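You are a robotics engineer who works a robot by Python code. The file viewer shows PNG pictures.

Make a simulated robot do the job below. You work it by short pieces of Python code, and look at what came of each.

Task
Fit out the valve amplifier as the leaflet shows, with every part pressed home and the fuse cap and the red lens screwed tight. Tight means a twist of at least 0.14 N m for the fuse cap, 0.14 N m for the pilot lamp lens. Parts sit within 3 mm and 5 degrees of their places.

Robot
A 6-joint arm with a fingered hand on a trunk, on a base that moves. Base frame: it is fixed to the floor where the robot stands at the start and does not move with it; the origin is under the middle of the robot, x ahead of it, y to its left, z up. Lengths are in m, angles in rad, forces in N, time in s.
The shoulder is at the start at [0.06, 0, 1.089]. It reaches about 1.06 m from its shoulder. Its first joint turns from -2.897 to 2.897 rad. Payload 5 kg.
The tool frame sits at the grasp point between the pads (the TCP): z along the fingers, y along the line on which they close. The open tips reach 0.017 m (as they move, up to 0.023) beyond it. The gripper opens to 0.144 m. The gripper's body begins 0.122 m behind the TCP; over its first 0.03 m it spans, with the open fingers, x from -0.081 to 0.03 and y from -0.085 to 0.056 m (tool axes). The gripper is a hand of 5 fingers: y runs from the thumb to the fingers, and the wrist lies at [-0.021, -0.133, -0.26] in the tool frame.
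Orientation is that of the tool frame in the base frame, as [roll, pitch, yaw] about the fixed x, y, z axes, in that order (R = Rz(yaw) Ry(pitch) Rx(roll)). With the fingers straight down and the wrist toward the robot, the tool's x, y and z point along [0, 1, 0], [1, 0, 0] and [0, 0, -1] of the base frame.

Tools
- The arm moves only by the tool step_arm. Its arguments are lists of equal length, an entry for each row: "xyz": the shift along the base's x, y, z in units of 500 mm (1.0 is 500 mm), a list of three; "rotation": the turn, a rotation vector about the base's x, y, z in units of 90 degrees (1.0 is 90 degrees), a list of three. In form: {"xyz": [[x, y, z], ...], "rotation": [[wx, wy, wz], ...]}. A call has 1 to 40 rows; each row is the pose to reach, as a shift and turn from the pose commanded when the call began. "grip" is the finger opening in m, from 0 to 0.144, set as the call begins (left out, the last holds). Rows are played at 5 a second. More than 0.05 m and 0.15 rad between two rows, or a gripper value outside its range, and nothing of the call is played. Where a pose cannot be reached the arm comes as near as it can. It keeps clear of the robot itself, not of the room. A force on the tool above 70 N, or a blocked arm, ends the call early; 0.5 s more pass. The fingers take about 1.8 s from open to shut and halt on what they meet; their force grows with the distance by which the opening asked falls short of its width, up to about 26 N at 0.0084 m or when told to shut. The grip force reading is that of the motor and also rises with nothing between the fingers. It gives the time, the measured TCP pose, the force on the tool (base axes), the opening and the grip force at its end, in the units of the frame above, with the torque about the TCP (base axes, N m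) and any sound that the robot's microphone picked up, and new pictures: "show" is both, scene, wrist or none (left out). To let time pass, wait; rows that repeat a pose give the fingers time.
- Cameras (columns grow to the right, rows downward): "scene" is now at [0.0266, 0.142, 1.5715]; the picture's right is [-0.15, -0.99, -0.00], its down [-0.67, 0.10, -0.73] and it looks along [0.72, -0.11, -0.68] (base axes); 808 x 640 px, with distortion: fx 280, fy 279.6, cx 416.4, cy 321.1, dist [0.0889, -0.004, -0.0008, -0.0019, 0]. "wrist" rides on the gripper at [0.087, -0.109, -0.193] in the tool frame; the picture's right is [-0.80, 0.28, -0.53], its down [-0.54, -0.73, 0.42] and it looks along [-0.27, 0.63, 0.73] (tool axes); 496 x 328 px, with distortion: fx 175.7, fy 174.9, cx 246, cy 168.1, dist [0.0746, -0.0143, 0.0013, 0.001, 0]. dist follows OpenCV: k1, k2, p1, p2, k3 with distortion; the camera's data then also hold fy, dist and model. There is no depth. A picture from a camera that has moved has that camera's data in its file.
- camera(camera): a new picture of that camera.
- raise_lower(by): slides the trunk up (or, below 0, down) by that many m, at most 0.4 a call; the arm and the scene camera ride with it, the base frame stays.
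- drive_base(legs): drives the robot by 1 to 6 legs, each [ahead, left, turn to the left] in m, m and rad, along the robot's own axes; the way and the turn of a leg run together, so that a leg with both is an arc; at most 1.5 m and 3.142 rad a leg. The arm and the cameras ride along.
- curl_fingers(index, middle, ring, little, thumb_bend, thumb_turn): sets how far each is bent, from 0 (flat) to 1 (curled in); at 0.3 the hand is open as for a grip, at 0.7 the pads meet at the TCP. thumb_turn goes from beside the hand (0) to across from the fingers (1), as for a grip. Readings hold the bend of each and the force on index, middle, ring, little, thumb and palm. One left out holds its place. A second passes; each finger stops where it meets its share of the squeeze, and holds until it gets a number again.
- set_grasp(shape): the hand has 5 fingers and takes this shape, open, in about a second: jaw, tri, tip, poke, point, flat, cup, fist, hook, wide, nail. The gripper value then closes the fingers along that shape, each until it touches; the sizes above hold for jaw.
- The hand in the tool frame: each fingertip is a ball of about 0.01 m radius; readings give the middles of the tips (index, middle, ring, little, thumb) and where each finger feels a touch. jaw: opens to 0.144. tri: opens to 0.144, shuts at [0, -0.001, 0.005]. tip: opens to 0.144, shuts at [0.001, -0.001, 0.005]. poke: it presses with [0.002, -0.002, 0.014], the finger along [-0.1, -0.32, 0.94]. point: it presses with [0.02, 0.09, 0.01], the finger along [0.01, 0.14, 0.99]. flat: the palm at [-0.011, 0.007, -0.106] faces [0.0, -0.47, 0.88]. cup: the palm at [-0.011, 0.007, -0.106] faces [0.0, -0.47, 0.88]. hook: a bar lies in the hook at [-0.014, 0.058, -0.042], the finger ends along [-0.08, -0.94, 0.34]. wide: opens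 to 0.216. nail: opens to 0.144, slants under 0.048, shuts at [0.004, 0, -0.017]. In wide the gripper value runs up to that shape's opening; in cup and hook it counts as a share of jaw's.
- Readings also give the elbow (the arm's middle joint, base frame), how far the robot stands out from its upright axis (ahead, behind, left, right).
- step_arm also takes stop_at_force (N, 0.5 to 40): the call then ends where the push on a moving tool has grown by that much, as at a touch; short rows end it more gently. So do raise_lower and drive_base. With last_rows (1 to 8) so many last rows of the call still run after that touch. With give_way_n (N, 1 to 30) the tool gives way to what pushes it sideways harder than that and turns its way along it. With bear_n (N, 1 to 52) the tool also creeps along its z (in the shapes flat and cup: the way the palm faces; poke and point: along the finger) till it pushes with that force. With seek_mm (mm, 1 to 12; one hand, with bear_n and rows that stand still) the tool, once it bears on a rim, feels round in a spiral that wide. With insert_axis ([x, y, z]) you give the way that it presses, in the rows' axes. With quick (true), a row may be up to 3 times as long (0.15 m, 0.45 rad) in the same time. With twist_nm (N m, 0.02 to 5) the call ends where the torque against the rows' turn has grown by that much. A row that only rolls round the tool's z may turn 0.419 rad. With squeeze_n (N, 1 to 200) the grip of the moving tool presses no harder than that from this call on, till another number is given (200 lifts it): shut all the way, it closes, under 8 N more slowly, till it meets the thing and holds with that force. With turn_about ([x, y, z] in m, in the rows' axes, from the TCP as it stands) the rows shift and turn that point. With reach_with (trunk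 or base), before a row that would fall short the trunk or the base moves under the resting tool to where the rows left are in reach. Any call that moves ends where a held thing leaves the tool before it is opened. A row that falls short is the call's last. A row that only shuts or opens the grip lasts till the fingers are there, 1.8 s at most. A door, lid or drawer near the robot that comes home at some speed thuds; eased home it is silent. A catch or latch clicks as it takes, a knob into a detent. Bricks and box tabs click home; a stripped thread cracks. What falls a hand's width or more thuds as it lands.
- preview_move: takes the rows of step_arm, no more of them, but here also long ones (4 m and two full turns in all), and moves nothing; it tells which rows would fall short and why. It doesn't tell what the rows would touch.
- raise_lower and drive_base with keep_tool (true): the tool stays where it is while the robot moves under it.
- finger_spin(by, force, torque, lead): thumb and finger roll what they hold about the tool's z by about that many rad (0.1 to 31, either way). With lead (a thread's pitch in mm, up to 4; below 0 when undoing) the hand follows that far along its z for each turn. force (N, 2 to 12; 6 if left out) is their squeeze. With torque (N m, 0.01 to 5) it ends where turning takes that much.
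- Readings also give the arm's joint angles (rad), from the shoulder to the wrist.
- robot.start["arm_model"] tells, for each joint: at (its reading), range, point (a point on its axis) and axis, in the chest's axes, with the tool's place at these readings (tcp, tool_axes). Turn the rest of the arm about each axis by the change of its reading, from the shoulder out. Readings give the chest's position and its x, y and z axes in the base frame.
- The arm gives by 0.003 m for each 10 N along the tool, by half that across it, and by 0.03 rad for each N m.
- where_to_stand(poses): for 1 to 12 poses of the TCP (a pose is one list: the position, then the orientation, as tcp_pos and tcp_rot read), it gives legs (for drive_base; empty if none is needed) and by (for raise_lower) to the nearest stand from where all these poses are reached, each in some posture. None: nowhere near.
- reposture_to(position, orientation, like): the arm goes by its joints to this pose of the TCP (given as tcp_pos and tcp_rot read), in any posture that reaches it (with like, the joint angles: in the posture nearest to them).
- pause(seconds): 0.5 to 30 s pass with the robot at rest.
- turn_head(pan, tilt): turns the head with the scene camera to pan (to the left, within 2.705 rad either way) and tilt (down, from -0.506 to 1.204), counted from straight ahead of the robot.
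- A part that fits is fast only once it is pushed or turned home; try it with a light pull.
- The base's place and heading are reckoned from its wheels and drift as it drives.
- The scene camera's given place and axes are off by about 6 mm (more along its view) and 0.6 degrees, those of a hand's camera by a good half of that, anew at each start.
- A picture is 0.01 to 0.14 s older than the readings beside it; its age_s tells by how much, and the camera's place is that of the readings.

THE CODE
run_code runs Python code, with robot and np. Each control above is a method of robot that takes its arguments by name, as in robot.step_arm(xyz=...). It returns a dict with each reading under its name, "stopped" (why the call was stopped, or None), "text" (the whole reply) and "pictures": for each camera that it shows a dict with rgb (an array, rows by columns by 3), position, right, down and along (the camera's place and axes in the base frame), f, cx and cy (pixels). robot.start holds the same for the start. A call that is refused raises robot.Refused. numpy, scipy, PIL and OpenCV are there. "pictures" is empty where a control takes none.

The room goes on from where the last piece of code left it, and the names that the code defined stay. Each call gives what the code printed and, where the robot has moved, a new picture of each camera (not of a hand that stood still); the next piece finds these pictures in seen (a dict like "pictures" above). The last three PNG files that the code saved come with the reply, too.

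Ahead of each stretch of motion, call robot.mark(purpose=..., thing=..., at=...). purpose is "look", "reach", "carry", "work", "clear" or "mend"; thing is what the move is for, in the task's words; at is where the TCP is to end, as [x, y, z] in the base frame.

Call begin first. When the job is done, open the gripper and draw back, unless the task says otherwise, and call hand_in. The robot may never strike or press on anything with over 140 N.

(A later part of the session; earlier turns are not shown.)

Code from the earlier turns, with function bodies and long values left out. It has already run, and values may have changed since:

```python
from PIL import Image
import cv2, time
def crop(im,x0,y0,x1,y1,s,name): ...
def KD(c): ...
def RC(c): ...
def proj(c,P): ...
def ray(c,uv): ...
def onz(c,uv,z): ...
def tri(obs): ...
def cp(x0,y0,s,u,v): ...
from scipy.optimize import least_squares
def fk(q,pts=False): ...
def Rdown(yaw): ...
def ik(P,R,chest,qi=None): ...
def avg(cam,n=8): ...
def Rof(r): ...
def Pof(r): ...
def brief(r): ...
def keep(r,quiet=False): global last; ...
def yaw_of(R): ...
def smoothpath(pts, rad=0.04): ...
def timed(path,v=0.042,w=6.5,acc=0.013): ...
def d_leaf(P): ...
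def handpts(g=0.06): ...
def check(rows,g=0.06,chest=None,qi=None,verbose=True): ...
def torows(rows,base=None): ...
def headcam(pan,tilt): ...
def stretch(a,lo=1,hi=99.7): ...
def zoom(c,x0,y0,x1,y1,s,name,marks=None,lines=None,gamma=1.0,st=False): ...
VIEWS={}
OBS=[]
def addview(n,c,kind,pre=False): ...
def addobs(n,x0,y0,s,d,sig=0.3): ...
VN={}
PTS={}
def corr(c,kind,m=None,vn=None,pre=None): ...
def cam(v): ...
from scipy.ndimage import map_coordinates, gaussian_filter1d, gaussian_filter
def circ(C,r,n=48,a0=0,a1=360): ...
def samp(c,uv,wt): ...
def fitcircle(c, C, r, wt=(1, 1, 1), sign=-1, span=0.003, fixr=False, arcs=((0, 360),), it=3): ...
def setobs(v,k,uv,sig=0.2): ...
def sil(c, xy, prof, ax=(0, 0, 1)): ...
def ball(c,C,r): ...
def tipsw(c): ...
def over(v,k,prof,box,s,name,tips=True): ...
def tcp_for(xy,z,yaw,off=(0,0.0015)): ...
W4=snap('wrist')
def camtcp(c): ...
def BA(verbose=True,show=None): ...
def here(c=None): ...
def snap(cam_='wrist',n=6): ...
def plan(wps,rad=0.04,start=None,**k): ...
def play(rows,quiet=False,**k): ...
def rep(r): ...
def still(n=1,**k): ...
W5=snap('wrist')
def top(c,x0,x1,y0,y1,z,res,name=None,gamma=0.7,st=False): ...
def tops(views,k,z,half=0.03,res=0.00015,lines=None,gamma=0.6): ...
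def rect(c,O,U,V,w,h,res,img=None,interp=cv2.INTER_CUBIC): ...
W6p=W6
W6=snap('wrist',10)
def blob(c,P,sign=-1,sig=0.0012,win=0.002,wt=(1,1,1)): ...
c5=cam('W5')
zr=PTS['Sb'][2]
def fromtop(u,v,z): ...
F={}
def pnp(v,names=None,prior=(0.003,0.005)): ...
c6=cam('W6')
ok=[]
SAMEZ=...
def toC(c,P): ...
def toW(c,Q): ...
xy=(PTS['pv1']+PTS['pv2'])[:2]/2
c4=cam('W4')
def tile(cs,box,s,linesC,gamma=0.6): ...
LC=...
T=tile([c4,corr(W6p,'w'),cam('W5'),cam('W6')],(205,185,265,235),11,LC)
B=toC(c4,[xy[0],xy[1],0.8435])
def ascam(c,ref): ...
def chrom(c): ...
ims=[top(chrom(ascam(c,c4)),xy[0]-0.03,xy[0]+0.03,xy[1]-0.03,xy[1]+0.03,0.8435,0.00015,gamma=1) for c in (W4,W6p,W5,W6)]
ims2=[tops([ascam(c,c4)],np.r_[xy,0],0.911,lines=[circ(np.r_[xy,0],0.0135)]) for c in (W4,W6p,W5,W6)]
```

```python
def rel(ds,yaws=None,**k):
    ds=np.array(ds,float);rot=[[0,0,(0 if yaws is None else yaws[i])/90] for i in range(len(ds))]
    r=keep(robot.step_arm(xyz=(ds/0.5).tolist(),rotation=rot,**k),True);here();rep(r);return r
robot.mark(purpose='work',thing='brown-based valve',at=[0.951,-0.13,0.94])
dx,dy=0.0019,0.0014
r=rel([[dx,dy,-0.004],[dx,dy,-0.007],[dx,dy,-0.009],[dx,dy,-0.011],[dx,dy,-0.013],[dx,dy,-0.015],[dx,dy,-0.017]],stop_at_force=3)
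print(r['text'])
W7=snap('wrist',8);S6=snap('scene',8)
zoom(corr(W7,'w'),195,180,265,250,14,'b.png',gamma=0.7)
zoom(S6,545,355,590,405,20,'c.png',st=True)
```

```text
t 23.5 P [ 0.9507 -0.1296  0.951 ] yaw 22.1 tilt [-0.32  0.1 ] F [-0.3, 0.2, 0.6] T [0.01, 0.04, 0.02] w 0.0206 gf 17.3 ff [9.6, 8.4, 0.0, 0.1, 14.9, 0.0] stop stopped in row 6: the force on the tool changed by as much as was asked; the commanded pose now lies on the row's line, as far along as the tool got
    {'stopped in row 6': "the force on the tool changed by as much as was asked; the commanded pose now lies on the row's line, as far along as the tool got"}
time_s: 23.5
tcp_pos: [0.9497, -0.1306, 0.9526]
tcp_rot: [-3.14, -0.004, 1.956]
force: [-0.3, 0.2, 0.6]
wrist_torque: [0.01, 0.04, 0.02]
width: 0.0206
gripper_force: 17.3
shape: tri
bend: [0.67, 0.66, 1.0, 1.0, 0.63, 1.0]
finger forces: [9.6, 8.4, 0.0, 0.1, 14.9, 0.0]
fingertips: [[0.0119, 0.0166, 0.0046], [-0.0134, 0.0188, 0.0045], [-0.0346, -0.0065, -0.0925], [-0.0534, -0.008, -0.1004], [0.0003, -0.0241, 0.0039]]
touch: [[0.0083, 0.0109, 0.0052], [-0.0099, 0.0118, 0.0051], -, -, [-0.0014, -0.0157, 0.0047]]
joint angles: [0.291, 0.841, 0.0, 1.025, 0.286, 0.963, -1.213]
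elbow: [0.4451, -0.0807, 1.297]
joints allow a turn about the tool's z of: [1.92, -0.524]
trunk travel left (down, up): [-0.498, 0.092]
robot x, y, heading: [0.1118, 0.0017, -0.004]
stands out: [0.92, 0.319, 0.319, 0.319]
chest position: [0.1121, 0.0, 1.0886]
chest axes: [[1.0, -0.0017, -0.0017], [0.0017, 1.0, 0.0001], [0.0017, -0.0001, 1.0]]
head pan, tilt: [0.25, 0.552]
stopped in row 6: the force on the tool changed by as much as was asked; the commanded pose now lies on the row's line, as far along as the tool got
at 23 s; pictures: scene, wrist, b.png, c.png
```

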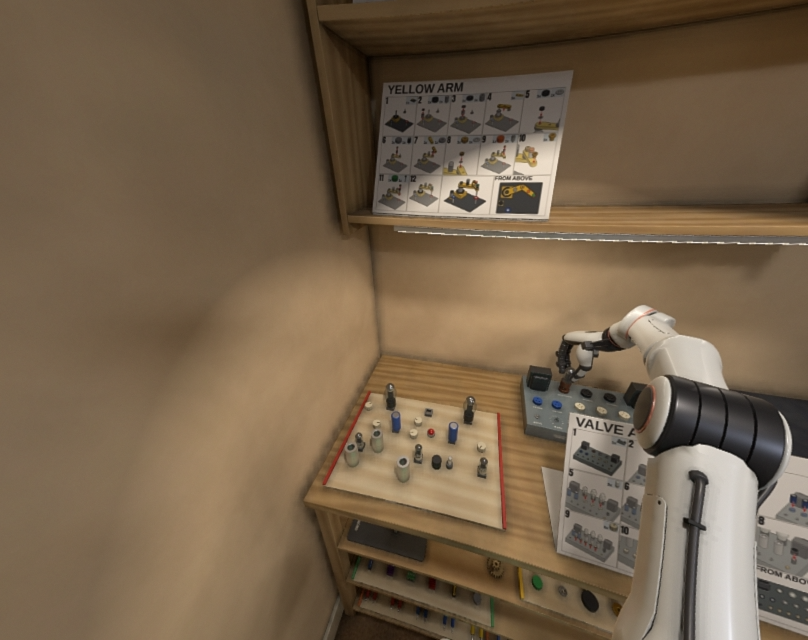

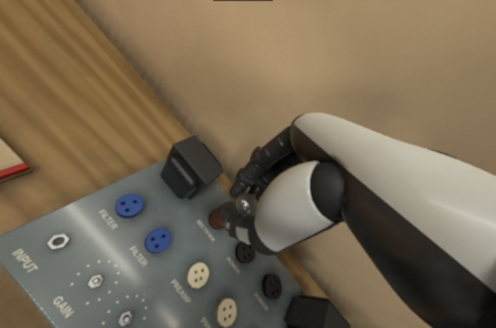

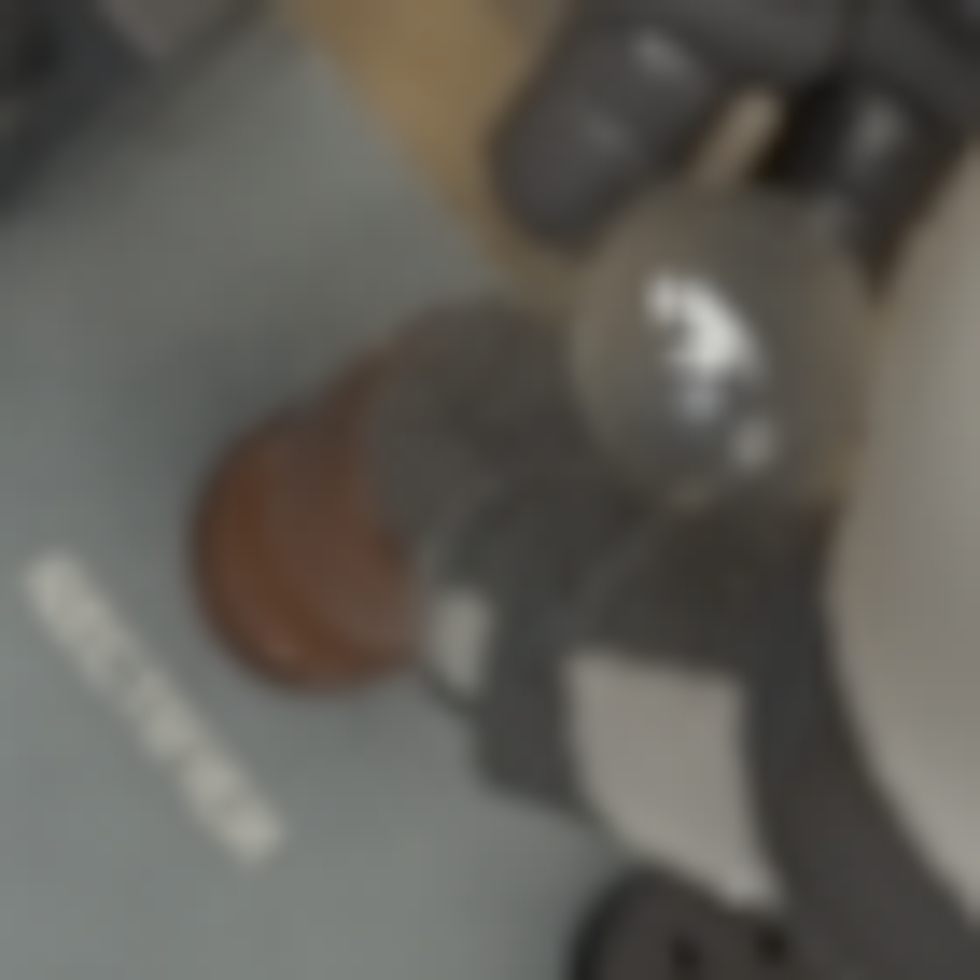

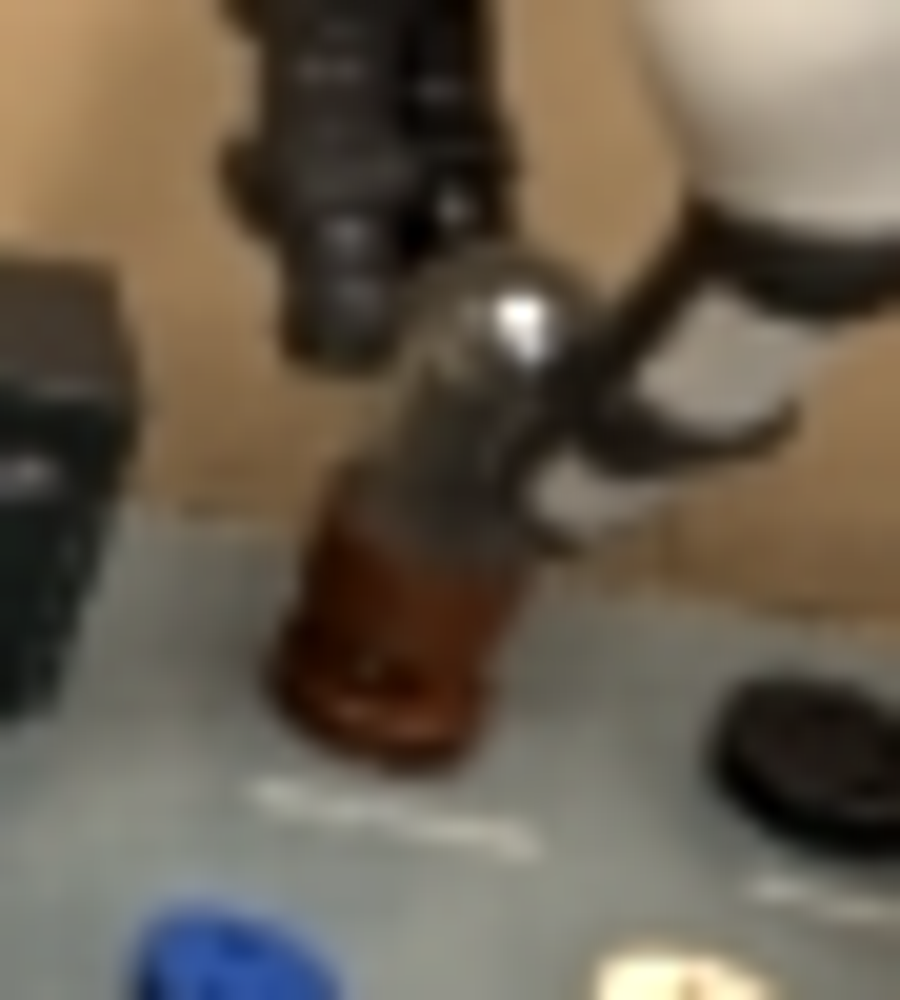

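```python
def visible(c,P):
    # crude mask of the hand in the wrist picture
    u,v=proj(c,P)[0]
    poly=np.array([(205,205),(228,185),(255,135),(300,108),(496,165),(496,328),(410,328),(340,232),(270,272),(240,258),(205,240)],np.float32)
    return cv2.pointPolygonTest(poly,(float(u),float(v)),False)<0 and (P-c['position'])@c['along']>0.05
HID=set()
def locate(v,c,minS=1.0,wins=(0.003,0.0015)):
    addview(v,c,'w');VN.pop(v,None)
    for win in wins:
        cc=cam(v);OBS[:]=[o for o in OBS if not(o[0]==v and o[1] in F)]
        for n in F:
            if n not in PTS or not visible(cc,PTS[n]) or any(n.startswith(h) for h in HID): continue
            B,s=blob(cc,PTS[n],-1 if n[0]=='h' else 1,win=win)
            if B is not None and s>minS: setobs(v,n,proj(cc,B)[0],0.15)
        out=pnp(v,prior=(0.0015,0.002))
    print(v,'pnp',np.round(out[0],1),'rms %.2f n %d'%out[1:]);return cam(v)
c7=locate('W7',W7)
Bn=toW(c7,toC(c4,[xy[0]-0.0014,xy[1]+0.0005,0.8435]))[0];print(Bn,PTS['Sb'])
zb=Bn[2]
a=tops([c7],PTS['Sb'],zb,res=0.0001,lines=[circ(PTS['Sb'],0.0145)]);b=tops([c7],PTS['Sb'],PTS['Sb'][2],res=0.0001,lines=[circ(PTS['Sb'],0.016)])
Image.fromarray(np.hstack([a,b])).save('a.png')
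cs=corr(S6,'s',None,VN['S4']);Pq=PTS['Sb']
zoom(cs,550,370,582,400,30,'b.png',lines=[circ(Pq,0.016),circ([Pq[0],Pq[1],zb],0.0145),circ([Pq[0],Pq[1],zb+0.022],0.015)],st=True)
```

```text
W7 pnp [ 1.2  0.1  0.   0.2  0.5 -0.5] rms 0.09 n 31
[ 0.9502 -0.1318  0.8974] [ 0.95   -0.1318  0.8875]
at 23 s; pictures: a.png, b.png
```

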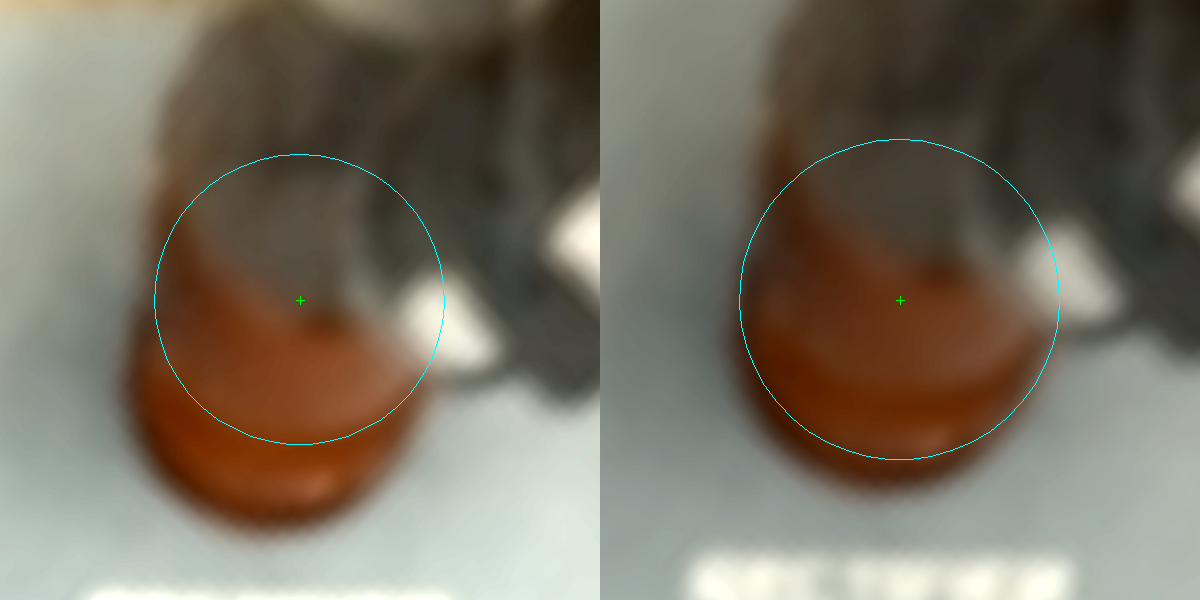

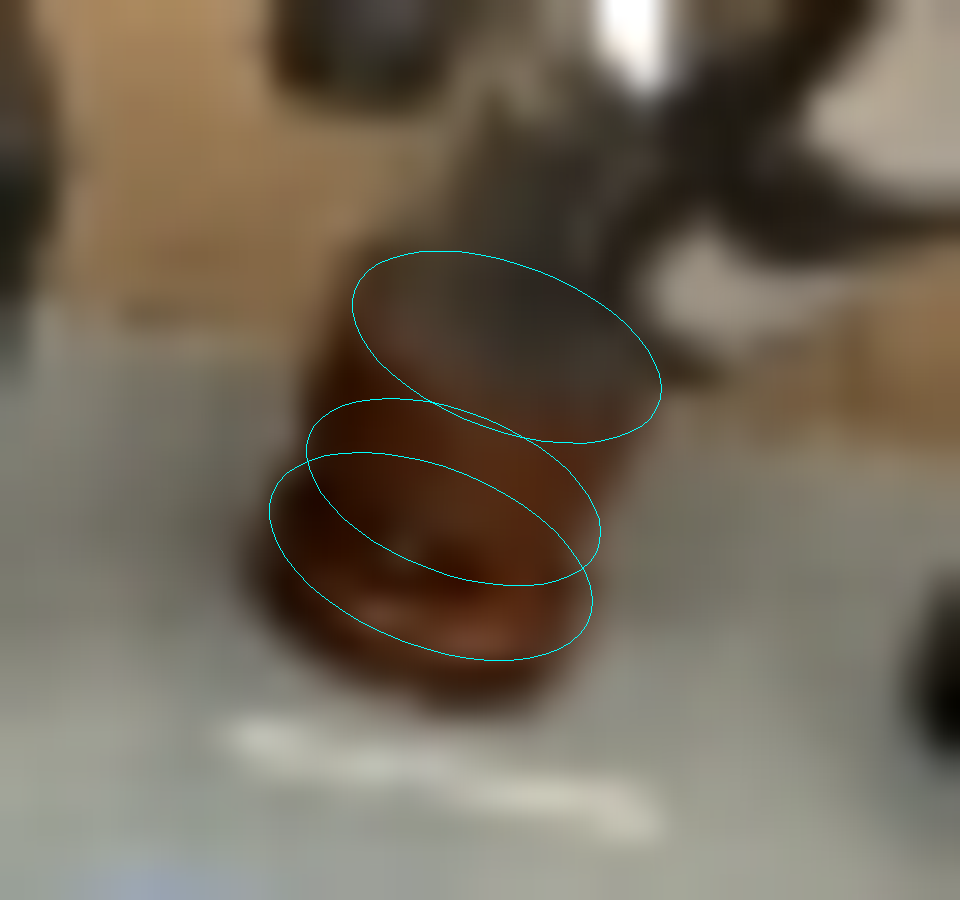

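```python
r=still(3,bear_n=15,seek_mm=2.5)
print(r['text'])
W8=snap('wrist',8);S7=snap('scene',8)
c8=locate('W8',W8)
print(toW(c8,toC(c4,[xy[0]-0.0014,xy[1]+0.0005,0.8435]))[0])
zoom(c8,195,180,265,250,14,'b.png',gamma=0.7)
zoom(S7,545,355,590,405,20,'c.png',st=True)
```

```text
t 27.2 P [ 0.9498 -0.1298  0.9447] yaw 20.2 tilt [-1.04  0.25] F [-0.27, 0.12, 5.24] T [-0.03, -0.02, -0.02] w 0.0203 gf 19.5 ff [10.7, 11.0, 0.0, 0.1, 18.3, 0.1] stop stopped in row 3: it sank and bears again, or is held from two sides; the commanded pose is now the measured one
    {'the tool went since the first touch': [-0.0005, -0.0011, -0.0068], 'stopped in row 3': 'it sank and bears again, or is held from two sides; the commanded pose is now the measured one'}
time_s: 27.2
tcp_pos: [0.9488, -0.1305, 0.9451]
tcp_rot: [-3.127, -0.013, 1.922]
force: [0.4, 0.9, 1.5]
mean force: [-0.27, 0.12, 5.24]
wrist_torque: [-0.03, -0.02, -0.02]
width: 0.0203
gripper_force: 19.5
shape: tri
bend: [0.67, 0.66, 1.0, 1.0, 0.63, 1.0]
finger forces: [10.7, 11.0, 0.0, 0.1, 18.3, 0.1]
fingertips: [[0.013, 0.0157, 0.0045], [-0.0118, 0.0185, 0.0055], [-0.0346, -0.0065, -0.0925], [-0.0534, -0.008, -0.1004], [0.0003, -0.0241, 0.0039]]
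touch: [[0.0092, 0.0097, 0.0053], [-0.0076, 0.012, 0.006], -, -, [-0.0015, -0.0156, 0.0043]]
joint angles: [0.288, 0.846, 0.0, 1.028, 0.267, 0.946, -1.161]
elbow: [0.4502, -0.0803, 1.2941]
joints allow a turn about the tool's z of: [1.745, -0.524]
the tool went since the first touch: [-0.0005, -0.0011, -0.0068]
trunk travel left (down, up): [-0.498, 0.092]
robot x, y, heading: [0.1118, 0.0017, -0.004]
stands out: [0.921, 0.319, 0.319, 0.319]
chest position: [0.1122, 0.0001, 1.0884]
chest axes: [[1.0, -0.0017, -0.0017], [0.0017, 1.0, 0.0001], [0.0017, -0.0001, 1.0]]
head pan, tilt: [0.25, 0.552]
stopped in row 3: it sank and bears again, or is held from two sides; the commanded pose is now the measured one
W8 pnp [ 1.4 -0.2 -0.5  0.4  1.2 -0.6] rms 0.09 n 31
[ 0.9488 -0.132   0.8905]
at 27 s; pictures: scene, wrist, b.png, c.png
```

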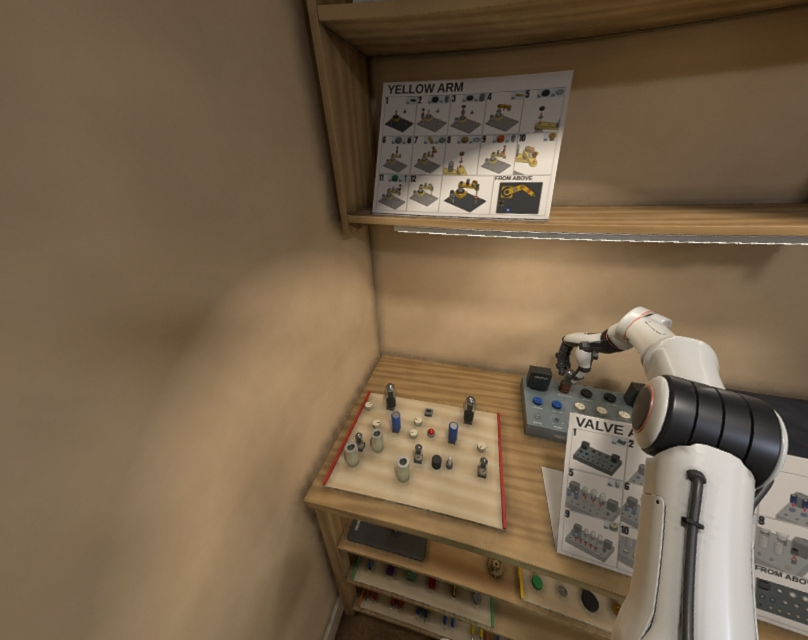

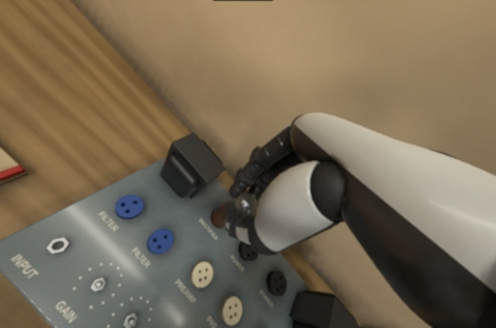

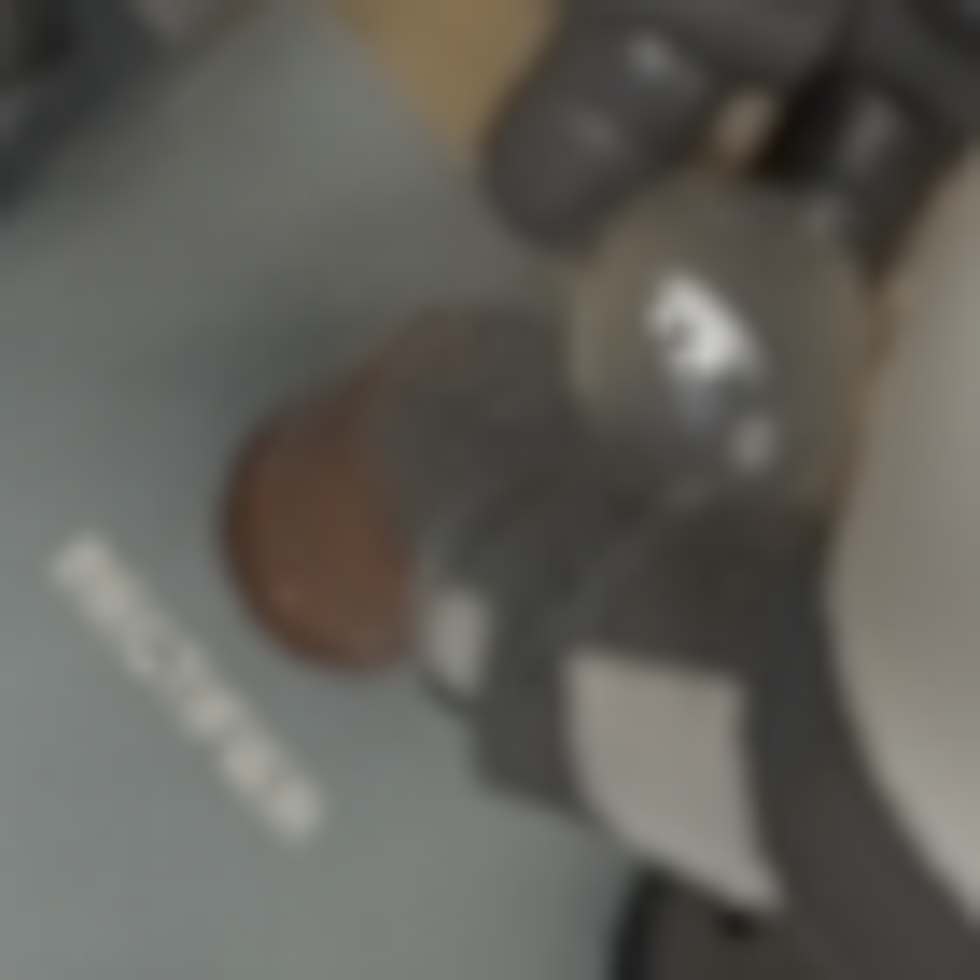

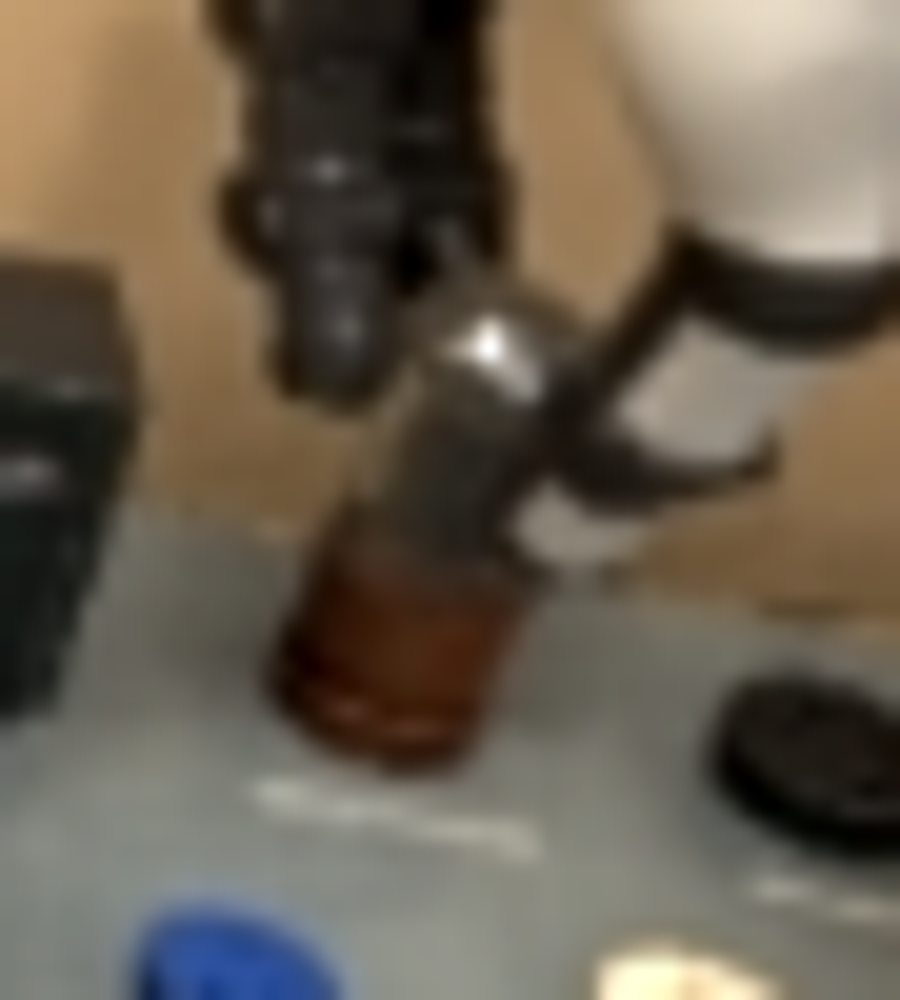

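```python
n=7
xyz=[[0,0,-0.0018*(i+1)/0.5] for i in range(n)];rot=[[0,-min(i+1,2)/2*1.0/90,0] for i in range(n)]
r=keep(robot.step_arm(xyz=xyz,rotation=rot,turn_about=[0,0,-0.056],stop_at_force=24,squeeze_n=200),True);here();rep(r)
W9=snap('wrist',8);S8=snap('scene',8)
c9=locate('W9',W9)
print(toW(c9,toC(c4,[xy[0]-0.0014,xy[1]+0.0005,0.8435]))[0])
zoom(c9,195,180,265,250,14,'b.png',gamma=0.7)
zoom(S8,545,355,590,405,20,'c.png',st=True)
```

```text
t 29.1 P [ 0.9505 -0.1301  0.9402] yaw 19.9 tilt [0.24 0.29] F [-1.2, 1.0, 12.0] T [0.03, 0.06, -0.06] w 0.0213 gf 26.0 ff [14.8, 15.4, 0.0, 0.0, 26.2, 0.1] stop None
    {'heard': 'snap'}
W9 pnp [ 0.8  0.  -1.   0.4  1.2  1.1] rms 0.12 n 31
[ 0.9501 -0.1321  0.8855]
at 29 s; pictures: scene, wrist, b.png, c.png
```

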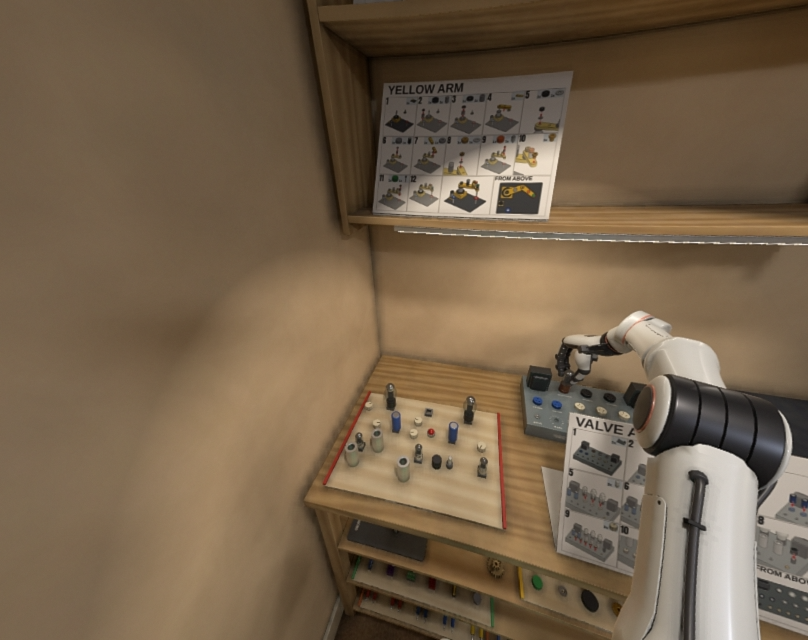

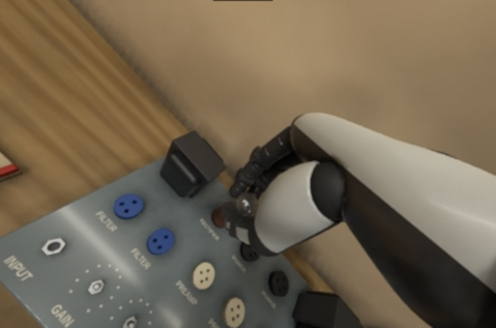

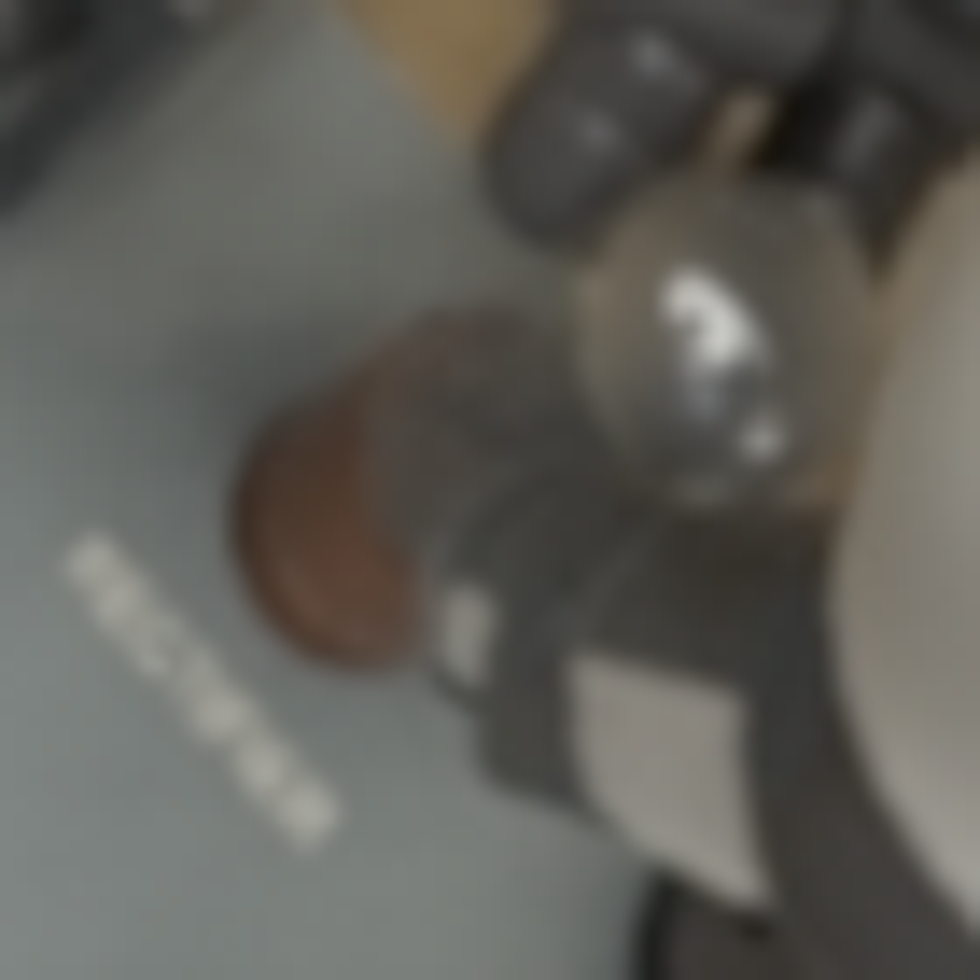

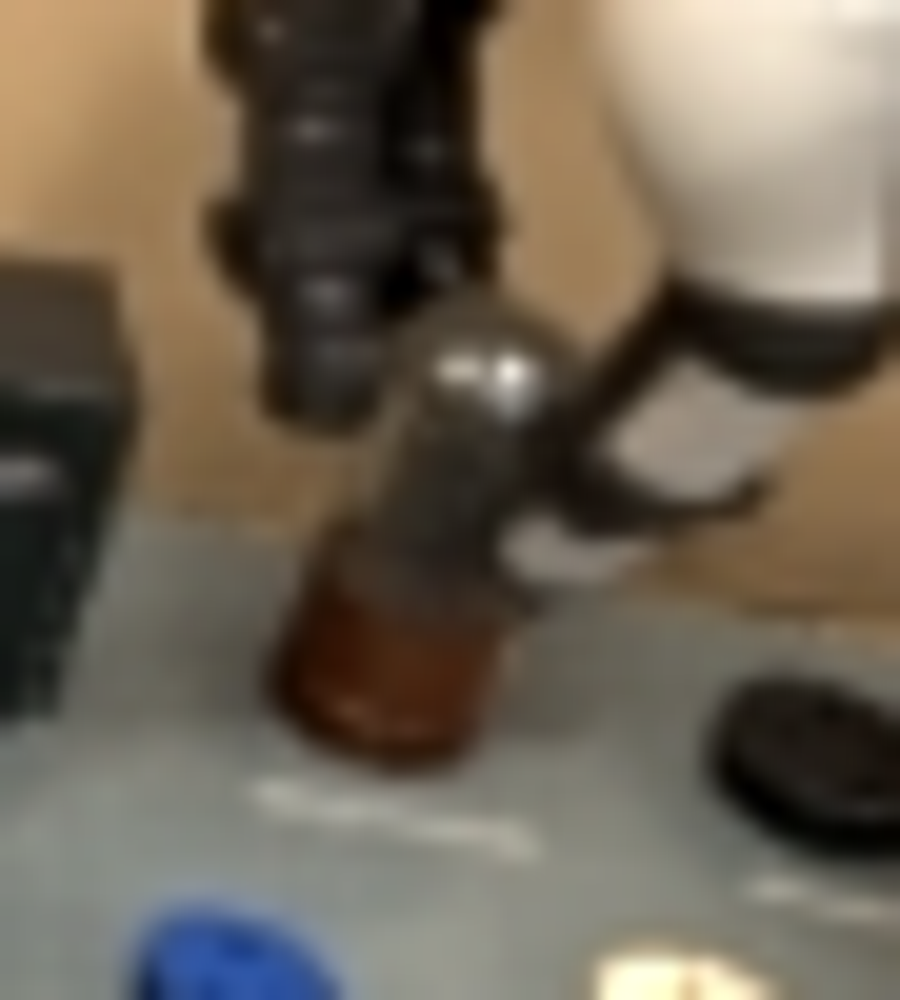

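```python
r=rel([[0,0,0.005],[0,0,0.0095],[0,0,0.0095],[0,0,0.0095]])
```

```text
t 30.1 P [ 0.9516 -0.1291  0.9406] yaw 20.1 tilt [0.04 0.32] F [2.71, 0.24, -1.13] T [0.01, -0.05, -0.08] w 0.021 gf 25.9 ff [13.6, 14.3, 0.0, 0.0, 22.8, 0.0] stop None
at 30 s; pictures: scene, wrist
```

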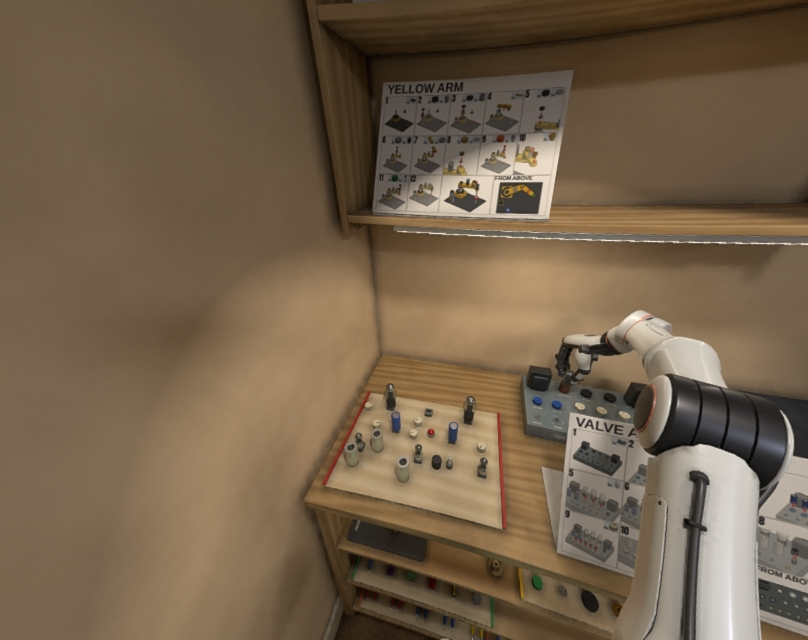

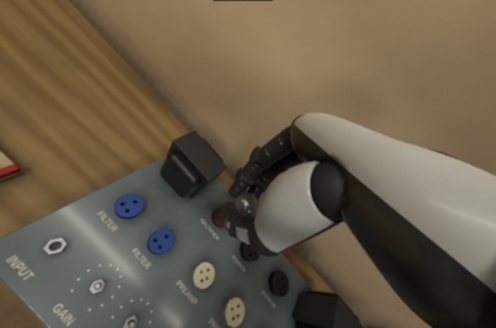

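```python
PROF_PV=[(0.8435,0.0145),(0.866,0.0155),(0.876,0.0175),(0.886,0.0205),(0.896,0.021),(0.906,0.0195),(0.916,0.016),(0.926,0.0145),(0.934,0.011)]
def rings(xy,prof): return [circ([xy[0],xy[1],z],r) for z,r in prof]
def zoomat(c,P,hw,hh,s,name='tmp.jpg',**k):
    u,v=proj(c,P)[0];H,Wd=c['rgb'].shape[:2];x0=int(np.clip(u-hw,0,Wd-2*hw));y0=int(np.clip(v-hh,0,H-2*hh))
    zoom(c,x0,y0,x0+2*hw,y0+2*hh,s,name,**k);return np.array(Image.open(name)),(x0,y0,s)
A=[];B=[]
for v,k,hw,s in (('W4','pv1',40,6),('W4','pv2',40,6),('S4','pv2',20,12)):
    P_=np.r_[PTS[k][:2],0.892]
    A.append(zoomat(cam(v),P_,hw,hw,s,st=True)[0]);B.append(zoomat(cam(v),P_,hw,hw,s,lines=rings(P_,PROF_PV),st=True)[0])
Image.fromarray(np.vstack([np.hstack(A),np.hstack(B)])).save('a.png')
print(PTS['pv1'],PTS['pv2'])
```

```text
[0.7662 0.4279 0.9273] [0.7752 0.1684 0.9273]
at 30 s; pictures: a.png
```

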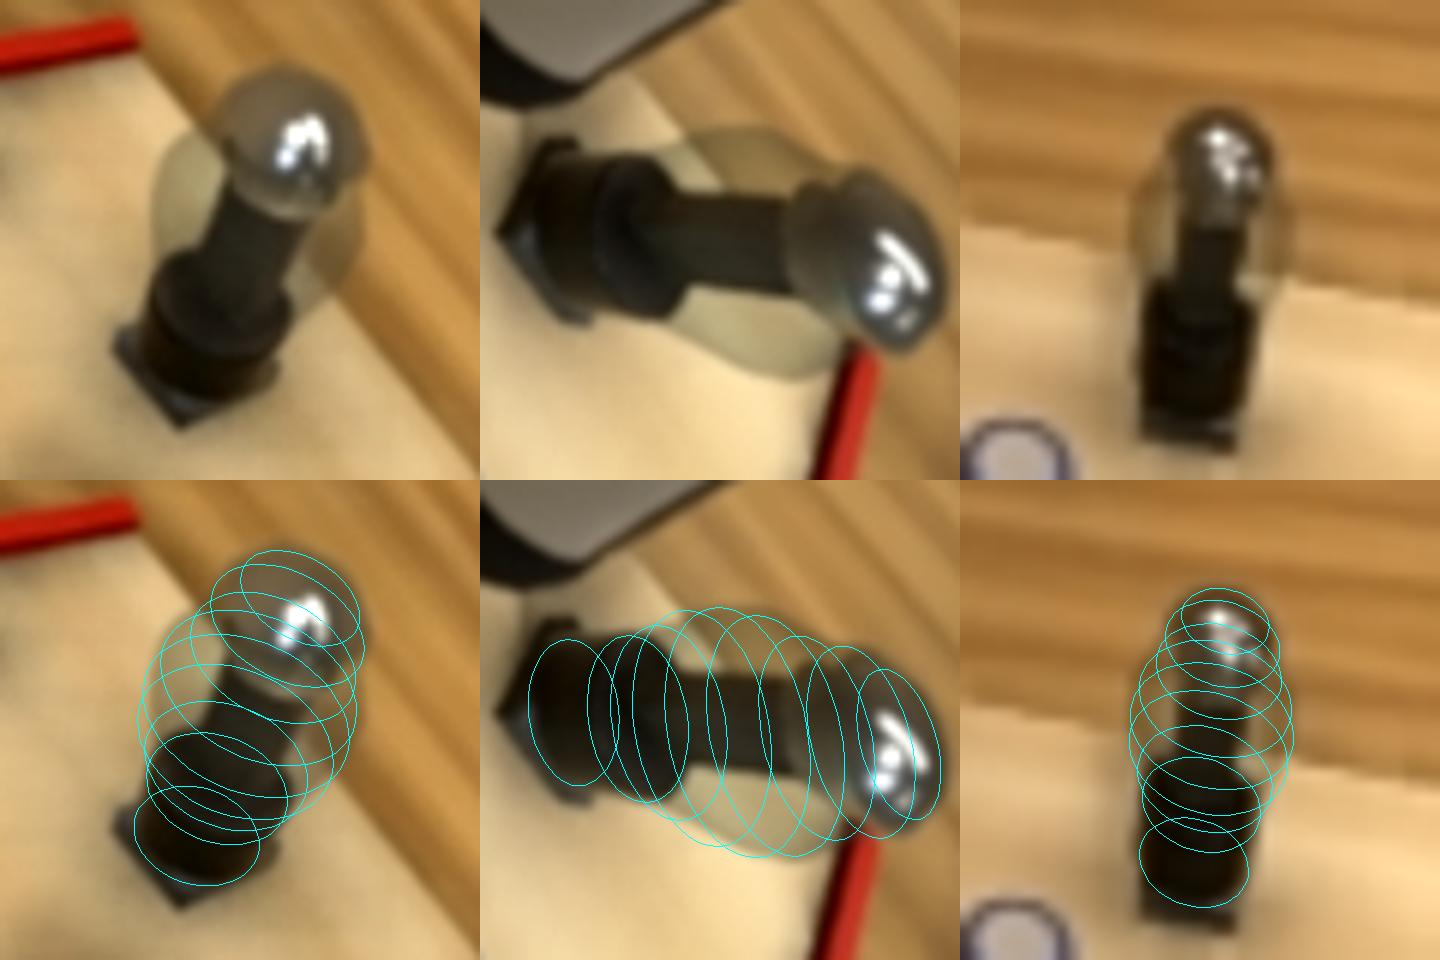

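```python
def toolray(uv):
    c=cam('W5');P_,R_=c['P'],c['R'];c=corr(VIEWS['W5']['c'],'w');return R_.T@(c['position']-P_),R_.T@ray(c,uv)
for n,uv,x in (('tip',(885,397),.013),('DIP',(925,335),.012),('PIP',(1010,235),.012),('PIPout',(975,195),.012),('MCP',(1165,125),.012),('MCPout',(1170,60),.012),('th tip',(870,560),0),('th IP',(905,600),0),('th MP',(985,625),0),('thenar edge',(985,470),0),('thenar',(1130,470),0)):
    o,d=toolray(cp(60,110,5,*uv));print(n,o+d*(x-o[0])/d[0])
cs=corr(S8,'s',None,VN['S4']);Pq,Rq=camtcp(W9)
G=[np.array([[0,y,z] for z in np.linspace(-0.14,0.02,9)])@Rq.T+Pq for y in np.arange(-0.08,0.081,0.02)]+[np.array([[0,y,z] for y in np.linspace(-0.08,0.08,9)])@Rq.T+Pq for z in np.arange(-0.14,0.021,0.02)]
zoom(cs,535,310,635,405,12,'a.png',lines=G,gamma=0.7)
```

```text
tip [ 0.013   0.0174 -0.001 ]
DIP [ 0.012   0.0357 -0.0099]
PIP [ 0.012   0.0542 -0.042 ]
PIPout [ 0.012   0.0974 -0.0067]
MCP [ 0.012   0.0496 -0.0981]
MCPout [ 0.012   0.0774 -0.0949]
th tip [ 0.     -0.0233  0.0016]
th IP [ 0.     -0.0381 -0.024 ]
th MP [ 0.     -0.0488 -0.058 ]
thenar edge [ 0.     -0.0116 -0.0423]
thenar [ 0.     -0.0271 -0.0906]
at 30 s; pictures: a.png
```

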